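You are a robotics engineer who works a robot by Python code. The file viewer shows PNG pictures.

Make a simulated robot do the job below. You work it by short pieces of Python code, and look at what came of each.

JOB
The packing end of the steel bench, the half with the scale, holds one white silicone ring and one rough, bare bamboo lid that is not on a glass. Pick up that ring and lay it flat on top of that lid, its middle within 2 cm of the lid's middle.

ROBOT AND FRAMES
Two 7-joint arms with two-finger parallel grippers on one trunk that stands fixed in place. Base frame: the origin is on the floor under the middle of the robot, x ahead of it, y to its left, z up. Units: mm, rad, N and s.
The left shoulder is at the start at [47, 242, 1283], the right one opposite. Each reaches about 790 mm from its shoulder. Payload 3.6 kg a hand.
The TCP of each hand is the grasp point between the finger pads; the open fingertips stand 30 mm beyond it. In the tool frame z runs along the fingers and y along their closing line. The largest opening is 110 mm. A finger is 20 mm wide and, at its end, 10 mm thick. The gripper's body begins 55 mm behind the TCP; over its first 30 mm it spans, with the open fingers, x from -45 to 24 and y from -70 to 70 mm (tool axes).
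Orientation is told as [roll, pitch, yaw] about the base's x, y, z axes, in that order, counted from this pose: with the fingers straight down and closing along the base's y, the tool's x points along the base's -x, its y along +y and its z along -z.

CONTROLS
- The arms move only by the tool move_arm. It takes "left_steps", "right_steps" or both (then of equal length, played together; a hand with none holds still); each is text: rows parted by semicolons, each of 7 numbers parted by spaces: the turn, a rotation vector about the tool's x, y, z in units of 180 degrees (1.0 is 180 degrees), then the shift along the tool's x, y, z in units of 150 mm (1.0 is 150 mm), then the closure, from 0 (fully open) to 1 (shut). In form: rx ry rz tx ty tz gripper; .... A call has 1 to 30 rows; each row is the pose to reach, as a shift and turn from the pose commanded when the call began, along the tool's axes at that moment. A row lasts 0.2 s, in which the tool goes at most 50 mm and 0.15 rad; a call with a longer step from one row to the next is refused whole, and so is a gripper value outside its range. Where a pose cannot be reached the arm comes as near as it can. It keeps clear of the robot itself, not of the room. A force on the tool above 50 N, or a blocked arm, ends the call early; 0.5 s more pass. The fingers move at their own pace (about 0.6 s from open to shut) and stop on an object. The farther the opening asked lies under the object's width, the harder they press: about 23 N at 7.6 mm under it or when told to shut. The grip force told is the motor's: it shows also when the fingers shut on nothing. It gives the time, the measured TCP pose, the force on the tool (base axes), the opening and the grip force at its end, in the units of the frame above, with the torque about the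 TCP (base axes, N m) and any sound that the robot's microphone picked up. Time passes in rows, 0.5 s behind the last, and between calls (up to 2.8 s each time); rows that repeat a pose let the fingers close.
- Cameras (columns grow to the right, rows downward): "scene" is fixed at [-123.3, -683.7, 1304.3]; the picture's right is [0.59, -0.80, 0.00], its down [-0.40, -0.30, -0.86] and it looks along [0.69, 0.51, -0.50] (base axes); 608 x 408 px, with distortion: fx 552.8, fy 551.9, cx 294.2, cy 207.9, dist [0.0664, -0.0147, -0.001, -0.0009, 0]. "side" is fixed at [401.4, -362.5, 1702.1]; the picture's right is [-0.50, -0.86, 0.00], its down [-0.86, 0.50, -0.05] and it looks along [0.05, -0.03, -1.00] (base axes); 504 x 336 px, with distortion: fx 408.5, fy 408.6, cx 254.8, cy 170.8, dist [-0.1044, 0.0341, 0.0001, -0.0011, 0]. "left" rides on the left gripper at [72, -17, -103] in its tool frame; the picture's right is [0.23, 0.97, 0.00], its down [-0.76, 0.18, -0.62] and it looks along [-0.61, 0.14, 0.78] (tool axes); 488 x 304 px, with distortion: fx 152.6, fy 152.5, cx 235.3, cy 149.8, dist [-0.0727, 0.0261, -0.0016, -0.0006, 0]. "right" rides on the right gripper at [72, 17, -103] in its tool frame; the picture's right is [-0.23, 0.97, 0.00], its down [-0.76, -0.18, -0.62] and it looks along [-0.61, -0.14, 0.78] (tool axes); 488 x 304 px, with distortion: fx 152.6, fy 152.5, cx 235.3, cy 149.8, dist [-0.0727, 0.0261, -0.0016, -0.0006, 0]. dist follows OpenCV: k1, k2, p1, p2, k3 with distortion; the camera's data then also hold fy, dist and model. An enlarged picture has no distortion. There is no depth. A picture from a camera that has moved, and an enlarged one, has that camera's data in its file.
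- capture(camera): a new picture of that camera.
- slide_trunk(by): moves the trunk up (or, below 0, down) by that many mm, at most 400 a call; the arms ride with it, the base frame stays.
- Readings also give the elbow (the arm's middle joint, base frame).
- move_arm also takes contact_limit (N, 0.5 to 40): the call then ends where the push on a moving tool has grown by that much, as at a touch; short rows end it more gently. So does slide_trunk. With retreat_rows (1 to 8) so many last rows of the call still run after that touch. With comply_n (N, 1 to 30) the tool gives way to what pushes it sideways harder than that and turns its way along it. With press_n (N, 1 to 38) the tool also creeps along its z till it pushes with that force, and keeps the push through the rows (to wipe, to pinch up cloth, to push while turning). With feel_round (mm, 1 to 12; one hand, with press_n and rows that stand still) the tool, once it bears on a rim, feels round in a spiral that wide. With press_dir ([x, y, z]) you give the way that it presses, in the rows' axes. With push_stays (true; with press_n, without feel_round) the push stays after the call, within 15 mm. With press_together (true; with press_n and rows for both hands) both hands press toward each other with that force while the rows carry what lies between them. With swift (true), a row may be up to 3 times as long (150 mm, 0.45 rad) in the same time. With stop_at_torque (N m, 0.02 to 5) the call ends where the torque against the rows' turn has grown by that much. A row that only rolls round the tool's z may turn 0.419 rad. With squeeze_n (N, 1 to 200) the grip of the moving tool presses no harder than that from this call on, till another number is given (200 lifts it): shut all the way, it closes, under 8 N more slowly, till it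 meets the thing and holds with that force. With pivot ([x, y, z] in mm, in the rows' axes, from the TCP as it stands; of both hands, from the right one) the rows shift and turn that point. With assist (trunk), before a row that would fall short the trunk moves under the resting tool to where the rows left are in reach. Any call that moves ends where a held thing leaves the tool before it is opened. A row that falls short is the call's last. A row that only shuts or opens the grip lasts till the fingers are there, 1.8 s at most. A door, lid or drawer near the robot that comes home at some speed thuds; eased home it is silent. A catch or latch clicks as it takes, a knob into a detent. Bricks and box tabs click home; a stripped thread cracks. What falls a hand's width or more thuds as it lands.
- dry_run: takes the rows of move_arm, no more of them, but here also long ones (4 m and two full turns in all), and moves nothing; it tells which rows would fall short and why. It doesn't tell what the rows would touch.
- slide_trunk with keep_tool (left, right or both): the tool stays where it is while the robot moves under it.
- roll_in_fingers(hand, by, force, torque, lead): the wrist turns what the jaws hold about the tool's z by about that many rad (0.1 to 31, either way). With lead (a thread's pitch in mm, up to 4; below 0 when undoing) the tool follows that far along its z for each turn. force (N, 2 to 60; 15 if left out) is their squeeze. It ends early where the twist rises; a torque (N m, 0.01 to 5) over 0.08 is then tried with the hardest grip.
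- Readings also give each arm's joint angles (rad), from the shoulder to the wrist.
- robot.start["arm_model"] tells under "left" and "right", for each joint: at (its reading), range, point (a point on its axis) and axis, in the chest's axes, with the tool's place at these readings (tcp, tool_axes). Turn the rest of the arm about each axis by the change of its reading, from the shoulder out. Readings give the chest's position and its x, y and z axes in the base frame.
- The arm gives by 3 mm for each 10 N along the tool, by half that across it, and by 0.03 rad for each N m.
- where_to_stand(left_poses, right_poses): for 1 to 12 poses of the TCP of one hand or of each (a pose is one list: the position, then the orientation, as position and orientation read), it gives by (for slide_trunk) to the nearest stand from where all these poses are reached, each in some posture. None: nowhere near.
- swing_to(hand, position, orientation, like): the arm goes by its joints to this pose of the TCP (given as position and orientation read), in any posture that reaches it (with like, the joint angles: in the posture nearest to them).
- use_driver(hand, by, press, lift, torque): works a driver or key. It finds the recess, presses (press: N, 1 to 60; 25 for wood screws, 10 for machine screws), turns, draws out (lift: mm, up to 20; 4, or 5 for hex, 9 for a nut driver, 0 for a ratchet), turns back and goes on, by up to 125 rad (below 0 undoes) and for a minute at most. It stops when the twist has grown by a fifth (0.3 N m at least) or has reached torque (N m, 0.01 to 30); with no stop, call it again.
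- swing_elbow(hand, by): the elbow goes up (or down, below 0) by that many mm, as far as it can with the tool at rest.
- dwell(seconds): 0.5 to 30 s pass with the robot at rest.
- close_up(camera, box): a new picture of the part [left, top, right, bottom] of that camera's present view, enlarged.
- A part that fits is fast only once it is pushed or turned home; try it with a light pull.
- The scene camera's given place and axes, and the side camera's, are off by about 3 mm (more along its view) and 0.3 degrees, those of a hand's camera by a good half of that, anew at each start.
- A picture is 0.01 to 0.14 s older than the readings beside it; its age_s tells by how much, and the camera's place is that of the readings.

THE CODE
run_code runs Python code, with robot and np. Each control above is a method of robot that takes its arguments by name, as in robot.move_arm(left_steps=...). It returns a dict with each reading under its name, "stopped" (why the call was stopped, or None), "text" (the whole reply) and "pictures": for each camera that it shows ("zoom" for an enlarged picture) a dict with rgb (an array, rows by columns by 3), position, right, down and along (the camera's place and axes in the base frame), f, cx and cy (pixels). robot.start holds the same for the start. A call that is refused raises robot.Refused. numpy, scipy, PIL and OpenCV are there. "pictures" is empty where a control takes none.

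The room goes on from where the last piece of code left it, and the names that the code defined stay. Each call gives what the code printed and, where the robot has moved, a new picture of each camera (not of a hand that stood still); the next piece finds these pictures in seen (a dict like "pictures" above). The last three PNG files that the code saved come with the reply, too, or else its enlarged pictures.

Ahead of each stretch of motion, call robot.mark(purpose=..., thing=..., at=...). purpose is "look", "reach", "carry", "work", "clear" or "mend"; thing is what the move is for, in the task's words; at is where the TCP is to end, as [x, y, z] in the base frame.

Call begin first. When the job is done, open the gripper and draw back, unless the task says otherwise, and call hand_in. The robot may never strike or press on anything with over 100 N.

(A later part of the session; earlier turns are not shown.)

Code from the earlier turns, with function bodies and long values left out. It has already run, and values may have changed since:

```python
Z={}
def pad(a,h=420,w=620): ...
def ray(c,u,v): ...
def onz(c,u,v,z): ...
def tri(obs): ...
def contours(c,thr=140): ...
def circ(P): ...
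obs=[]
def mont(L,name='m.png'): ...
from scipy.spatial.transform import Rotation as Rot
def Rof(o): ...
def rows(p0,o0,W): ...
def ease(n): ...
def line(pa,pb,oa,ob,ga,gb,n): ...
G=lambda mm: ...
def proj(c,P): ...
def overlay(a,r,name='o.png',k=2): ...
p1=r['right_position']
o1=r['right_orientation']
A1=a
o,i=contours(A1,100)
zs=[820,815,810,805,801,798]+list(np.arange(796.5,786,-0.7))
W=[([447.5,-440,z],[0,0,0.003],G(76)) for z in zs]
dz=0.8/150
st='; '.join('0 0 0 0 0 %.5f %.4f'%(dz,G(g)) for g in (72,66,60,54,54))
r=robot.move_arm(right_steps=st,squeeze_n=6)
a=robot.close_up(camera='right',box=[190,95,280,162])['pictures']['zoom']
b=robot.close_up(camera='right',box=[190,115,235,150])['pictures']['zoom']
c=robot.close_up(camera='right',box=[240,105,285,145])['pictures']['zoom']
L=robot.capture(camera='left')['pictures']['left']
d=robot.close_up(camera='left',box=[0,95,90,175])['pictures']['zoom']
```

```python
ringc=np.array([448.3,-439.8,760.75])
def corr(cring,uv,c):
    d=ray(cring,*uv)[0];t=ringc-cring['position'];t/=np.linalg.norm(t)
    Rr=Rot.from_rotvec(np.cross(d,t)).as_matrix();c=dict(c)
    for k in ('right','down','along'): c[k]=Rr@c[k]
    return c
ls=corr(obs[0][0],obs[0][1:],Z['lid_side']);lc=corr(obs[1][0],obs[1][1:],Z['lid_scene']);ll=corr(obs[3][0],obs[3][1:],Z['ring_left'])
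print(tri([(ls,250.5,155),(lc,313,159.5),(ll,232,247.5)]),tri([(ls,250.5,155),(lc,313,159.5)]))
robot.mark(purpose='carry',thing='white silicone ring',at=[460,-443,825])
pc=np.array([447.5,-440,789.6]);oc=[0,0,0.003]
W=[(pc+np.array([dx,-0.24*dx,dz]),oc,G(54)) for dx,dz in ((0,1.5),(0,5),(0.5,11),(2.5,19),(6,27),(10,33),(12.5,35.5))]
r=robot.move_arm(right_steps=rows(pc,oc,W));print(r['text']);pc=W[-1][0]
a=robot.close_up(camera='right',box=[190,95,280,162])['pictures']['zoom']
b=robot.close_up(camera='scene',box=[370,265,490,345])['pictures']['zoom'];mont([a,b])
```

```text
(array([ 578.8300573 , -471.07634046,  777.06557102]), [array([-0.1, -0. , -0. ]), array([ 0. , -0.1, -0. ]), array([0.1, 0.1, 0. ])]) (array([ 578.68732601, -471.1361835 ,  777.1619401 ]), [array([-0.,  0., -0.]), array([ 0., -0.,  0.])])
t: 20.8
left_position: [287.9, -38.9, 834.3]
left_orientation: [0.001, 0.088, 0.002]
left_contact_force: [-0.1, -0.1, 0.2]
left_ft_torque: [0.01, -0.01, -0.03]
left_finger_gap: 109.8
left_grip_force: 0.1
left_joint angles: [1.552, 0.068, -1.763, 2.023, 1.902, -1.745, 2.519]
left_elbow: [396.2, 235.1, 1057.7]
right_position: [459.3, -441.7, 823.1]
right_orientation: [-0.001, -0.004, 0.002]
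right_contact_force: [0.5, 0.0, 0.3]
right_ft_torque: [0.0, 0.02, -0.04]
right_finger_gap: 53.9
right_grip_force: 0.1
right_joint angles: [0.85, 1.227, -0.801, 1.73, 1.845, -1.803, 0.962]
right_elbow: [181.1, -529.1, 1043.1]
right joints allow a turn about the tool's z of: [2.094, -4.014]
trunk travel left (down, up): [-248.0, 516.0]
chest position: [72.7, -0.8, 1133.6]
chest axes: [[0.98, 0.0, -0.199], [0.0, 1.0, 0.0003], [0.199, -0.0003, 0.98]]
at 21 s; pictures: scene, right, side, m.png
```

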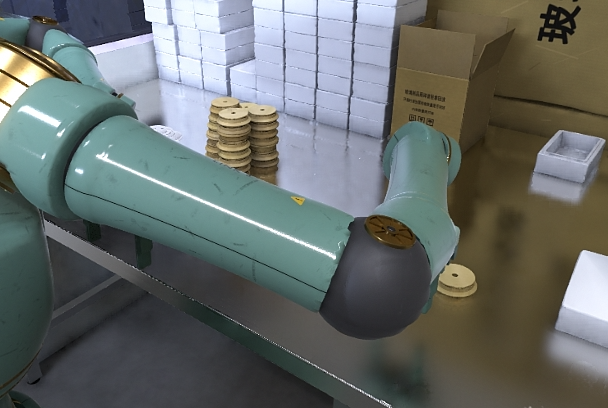

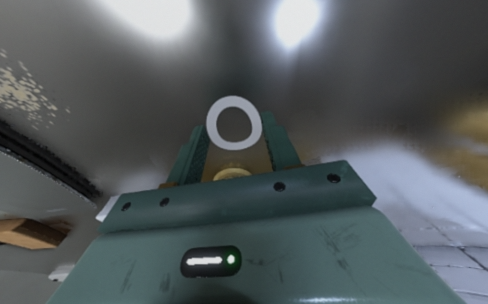

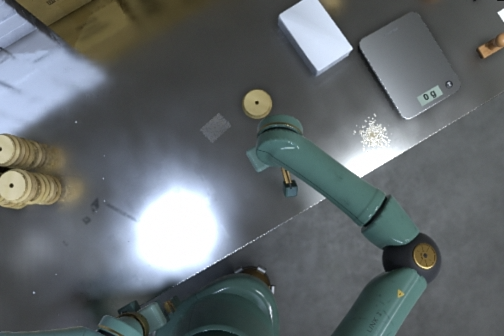

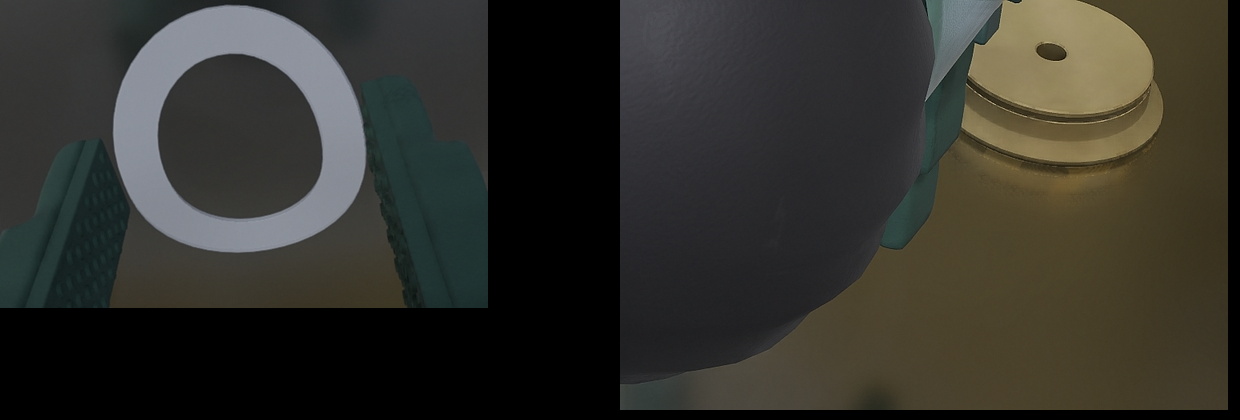

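```python
def midplane(a,r,thr=95):
    o,i=contours(a,thr);R=Rof(r['right_orientation']);p=np.array(r['right_position'])
    for nm,q in (('outer',o),('inner',i)):
        d=ray(a,q[:,0],q[:,1])
        for sgn in (-1,1):
            rad=30 if nm=='outer' else 20.4
            x=p[0]+1.8+sgn*rad
            P=a['position']+d*((x-a['position'][0])/d[:,0])[:,None]-p
            k=np.argmin(P[:,2]) if sgn<0 else np.argmax(P[:,2])
            print(nm,sgn,np.round(P[k],1))
midplane(a,r)
```

```text
outer -1 [-28.2  -3.  -38.1]
outer 1 [ 31.8  -3.4 -33.2]
inner -1 [-18.6  -3.6 -37.1]
inner 1 [ 22.2  -3.3 -33.9]
at 21 s; pictures: none, as the robot has not moved
```

```python
robot.mark(purpose='carry',thing='white silicone ring',at=[578,-471,821])
pe=np.array([578.,-471.2,821])
n=13;W=[]
for k in range(1,n+1):
    s=(1-np.cos(np.pi*min(1,k/(n-1))))/2
    p=pc+(pe-pc)*s;p[2]=pc[2]+(pe[2]-pc[2])*k/n+19*np.sin(np.pi*k/n)
    W.append((p,oc,G(54)))
st=rows(pc,oc,W);d=robot.dry_run(right_steps=st)['text'];print(d)
if 'every row' in d:
    r=robot.move_arm(right_steps=st);print(r['text']);pc=W[-1][0]
    a=robot.close_up(camera='right',box=[180,85,290,165])['pictures']['zoom']
    b=robot.close_up(camera='scene',box=[410,245,500,305])['pictures']['zoom']
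    c=robot.close_up(camera='side',box=[217,74,297,134])['pictures']['zoom'];mont([a,b,c])
    print(proj(a,[578.8,-471.1,777.1]))
```

```text
every row is in reach
t: 24.2
left_position: [288.1, -38.8, 834.3]
left_orientation: [0.001, 0.088, 0.002]
left_contact_force: [-0.1, 0.0, 1.2]
left_ft_torque: [0.0, 0.0, -0.01]
left_finger_gap: 109.8
left_grip_force: 0.0
left_joint angles: [1.552, 0.068, -1.763, 2.023, 1.902, -1.745, 2.519]
left_elbow: [396.2, 235.1, 1057.7]
right_position: [579.0, -470.9, 820.4]
right_orientation: [-0.001, -0.004, 0.002]
right_contact_force: [1.0, -0.6, -0.5]
right_ft_torque: [0.03, -0.01, 0.0]
right_finger_gap: 53.9
right_grip_force: 0.2
right_joint angles: [1.159, 0.833, -0.808, 1.042, 1.721, -1.944, 0.677]
right_elbow: [289.2, -458.5, 1018.8]
right joints allow a turn about the tool's z of: [2.269, -3.665]
trunk travel left (down, up): [-248.0, 516.0]
chest position: [72.7, -0.5, 1133.5]
chest axes: [[0.98, 0.0001, -0.1991], [0.0, 1.0, 0.0002], [0.1991, -0.0002, 0.98]]
[[245.07727216 137.6936469 ]]
at 24 s; pictures: scene, right, side, m.png
```

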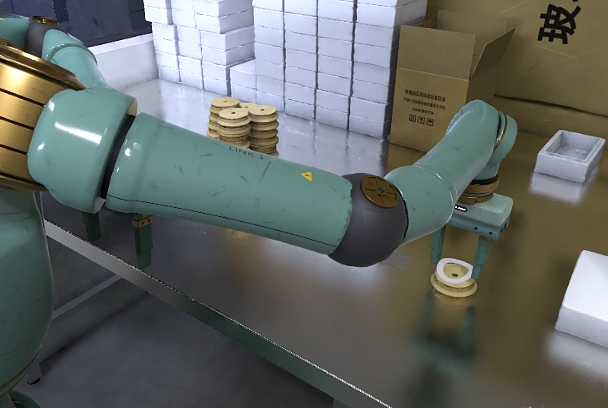

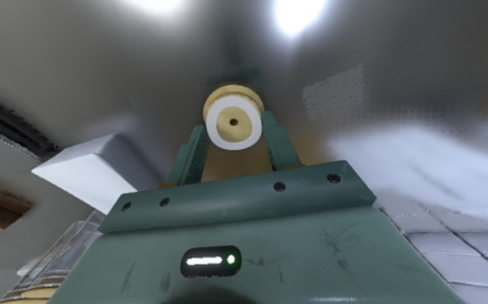

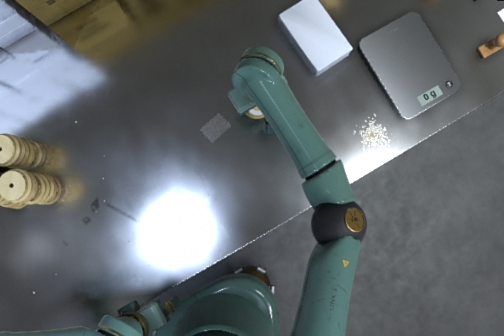

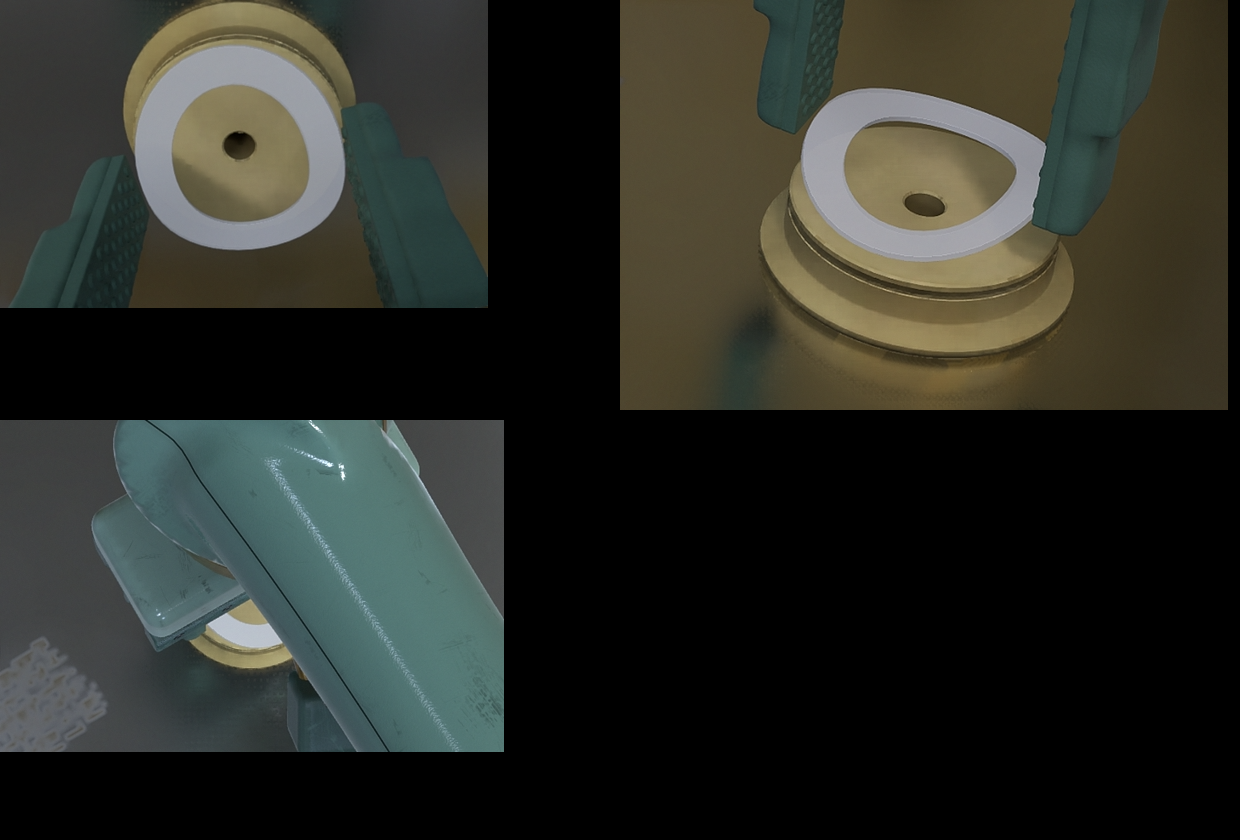

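```python
robot.mark(purpose='carry',thing='white silicone ring',at=[578,-471,811])
W=[(pc+np.array([0,0,-dz]),oc,G(g)) for dz,g in ((2,54),(5,54),(7.5,54),(9,57.2),(10,60.5),(10,64),(10,70),(10,78))]
r=robot.move_arm(right_steps=rows(pc,oc,W));print(r['text']);pc=W[-1][0]
a=robot.close_up(camera='right',box=[180,85,290,165])['pictures']['zoom']
b=robot.close_up(camera='scene',box=[410,245,500,305])['pictures']['zoom'];mont([a,b])
```

```text
t: 25.9
left_position: [288.0, -38.9, 834.3]
left_orientation: [0.001, 0.088, 0.002]
left_contact_force: [-0.2, -0.1, 0.0]
left_mean force: [-0.23, 0.13, -0.3]
left_ft_torque: [-0.01, -0.05, -0.01]
left_finger_gap: 109.8
left_grip_force: 0.0
left_joint angles: [1.552, 0.068, -1.763, 2.023, 1.902, -1.745, 2.519]
left_elbow: [396.2, 235.1, 1057.7]
right_position: [576.6, -470.4, 810.3]
right_orientation: [-0.001, 0.001, 0.001]
right_contact_force: [0.3, 0.6, -0.9]
right_mean force: [0.18, -0.09, -0.2]
right_ft_torque: [0.0, 0.01, -0.02]
right_finger_gap: 78.1
right_grip_force: 0.1
right_joint angles: [1.147, 0.82, -0.808, 1.018, 1.7, -1.918, 0.651]
right_elbow: [288.6, -455.7, 1015.9]
right joints allow a turn about the tool's z of: [2.269, -3.665]
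trunk travel left (down, up): [-248.0, 516.0]
chest position: [72.6, -0.5, 1133.5]
chest axes: [[0.98, 0.0, -0.199], [0.0, 1.0, 0.0002], [0.199, -0.0002, 0.98]]
at 26 s; pictures: scene, right, side, m.png
```

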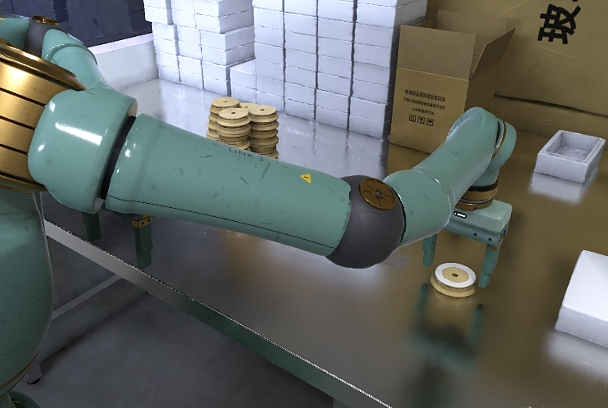

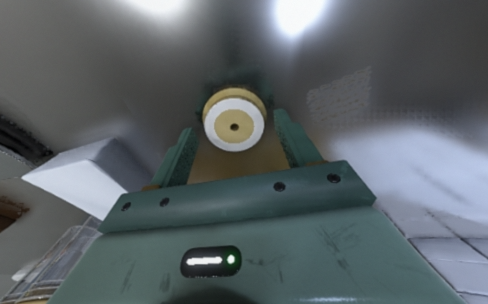

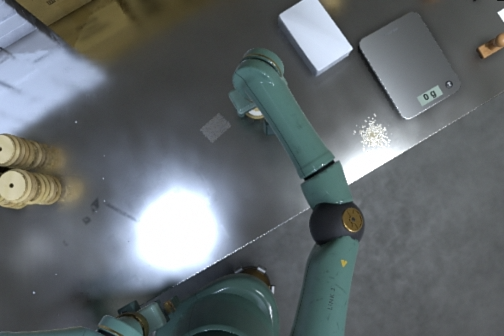

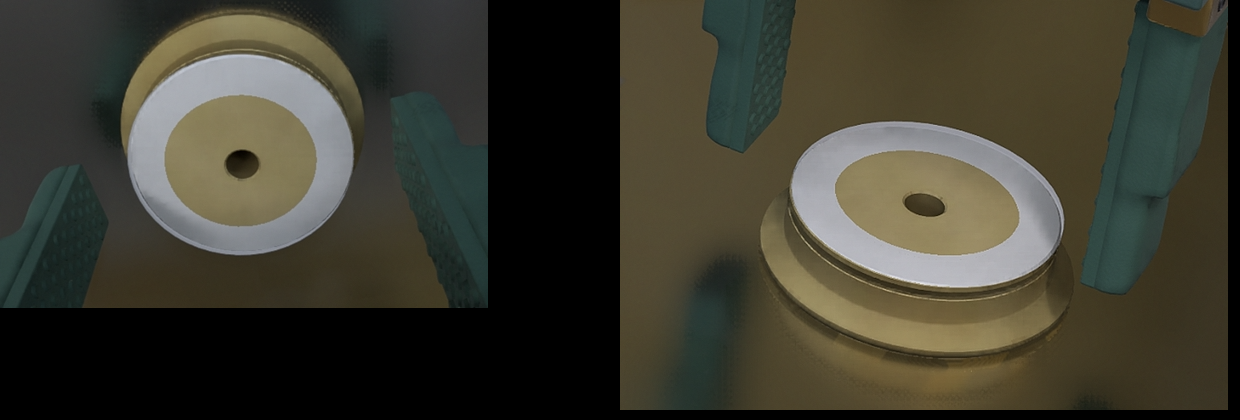

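```python
pe=np.array([510.,-455,910])
robot.mark(purpose='clear',thing='white silicone ring',at=pe.tolist())
W=[]
for s in ease(7):
    p=pc+(pe-pc)*np.array([s*s,s*s,s]);W.append((p,oc,G(78)*(1-s)))
r=robot.move_arm(right_steps=rows(pc,oc,W));print(r['text']);pc=W[-1][0]
def zoom_at(cam,P,h):
    c=robot.capture(camera=cam)['pictures'][cam];u,v=proj(c,P)[0]
    return robot.close_up(camera=cam,box=[int(u-1.5*h),int(v-h),int(u+1.5*h),int(v+h)])['pictures']['zoom']
P=[578.8,-471.1,777.1]
F=[zoom_at(c,P,25) for c in ('right','side','scene')];mont(F)
try:
    o,i=contours(F[1],160);print([np.round(circ(onz(F[1],q[:,0],q[:,1],778)),2) for q in (o,i)],onz(Z['lid_side'],250.5,155,777))
except Exception as e: print(e)
```

```text
t: 27.8
left_position: [288.0, -38.8, 834.2]
left_orientation: [0.001, 0.088, 0.002]
left_contact_force: [0.2, 0.5, 0.6]
left_ft_torque: [0.01, 0.01, 0.02]
left_finger_gap: 109.8
left_grip_force: 0.1
left_joint angles: [1.552, 0.068, -1.763, 2.023, 1.902, -1.745, 2.519]
left_elbow: [396.2, 235.1, 1057.7]
right_position: [508.6, -455.8, 909.7]
right_orientation: [0.003, -0.003, 0.002]
right_contact_force: [-0.3, -0.1, -1.1]
right_ft_torque: [0.01, -0.02, 0.01]
right_finger_gap: 108.1
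right_grip_force: 0.2
right_joint angles: [1.162, 1.134, -0.831, 1.557, 2.068, -2.152, 1.056]
right_elbow: [228.4, -514.8, 1059.9]
right joints allow a turn about the tool's z of: [1.92, -4.363]
trunk travel left (down, up): [-248.0, 516.0]
chest position: [72.6, -0.6, 1133.5]
chest axes: [[0.98, 0.0001, -0.1991], [0.0, 1.0, 0.0002], [0.1991, -0.0002, 0.98]]
[array([ 519.03, -511.66,   19.92,    7.88]), array([ 5.1423e+02, -5.0956e+02,  8.1000e-01,  2.7000e-01])] [[ 577.1649832  -470.25962486  777.        ]]
at 28 s; pictures: scene, right, side, m.png
```

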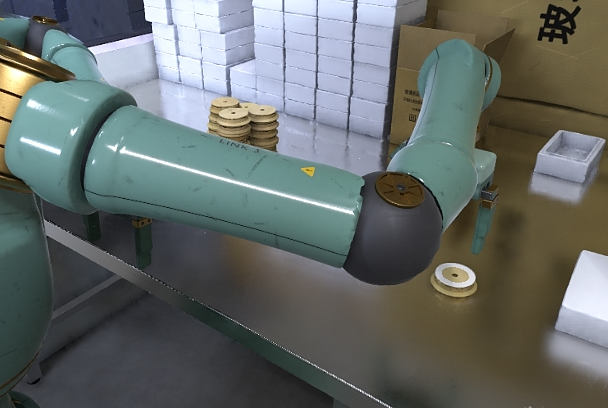

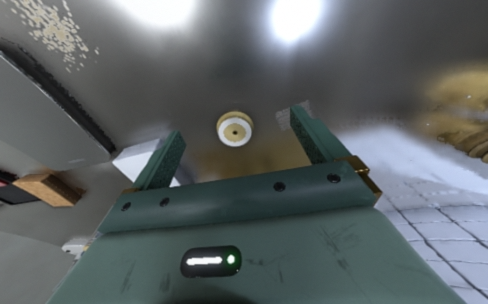

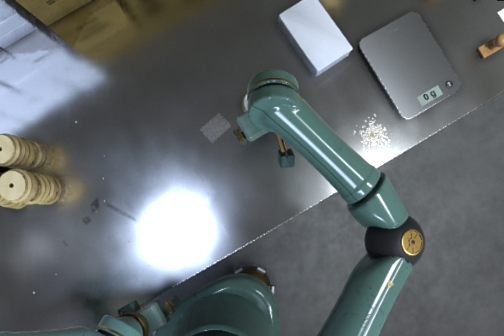

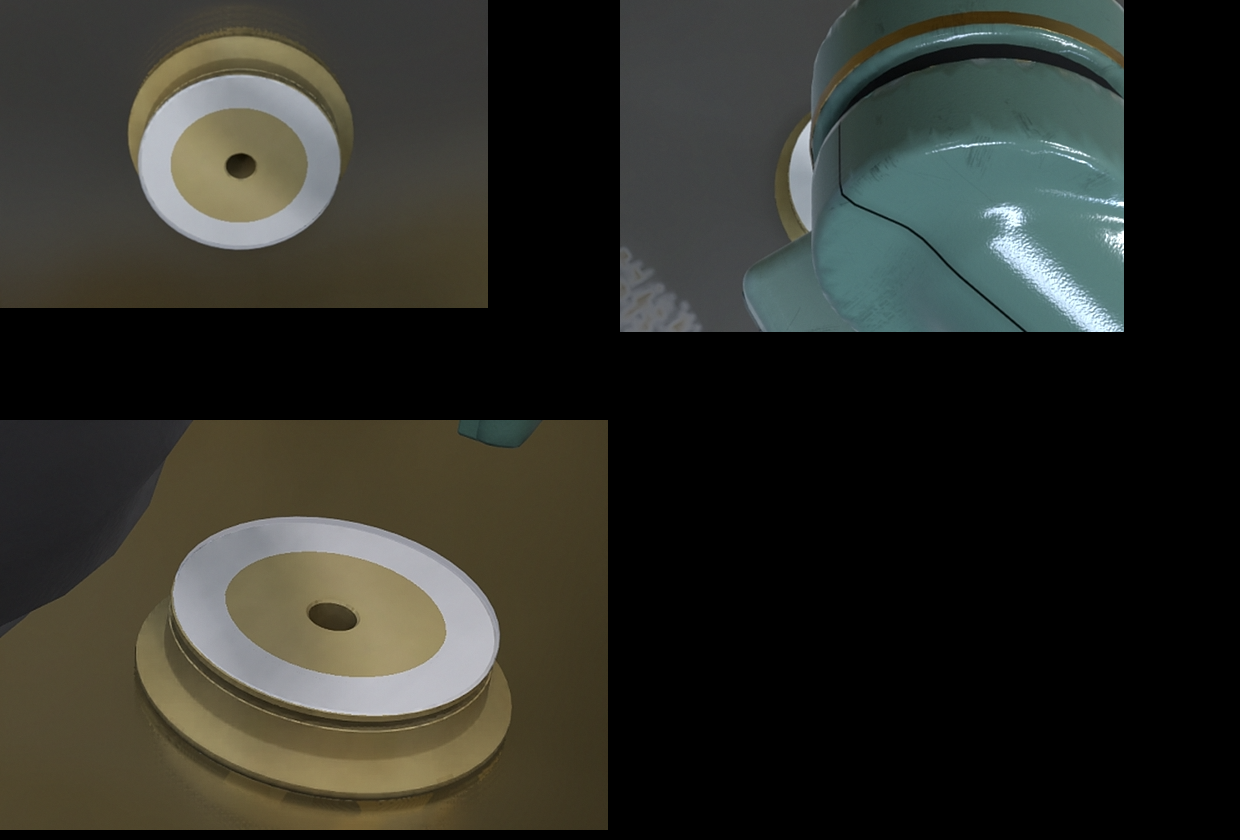

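Request:
hand_in()

```text
Handed in.
```

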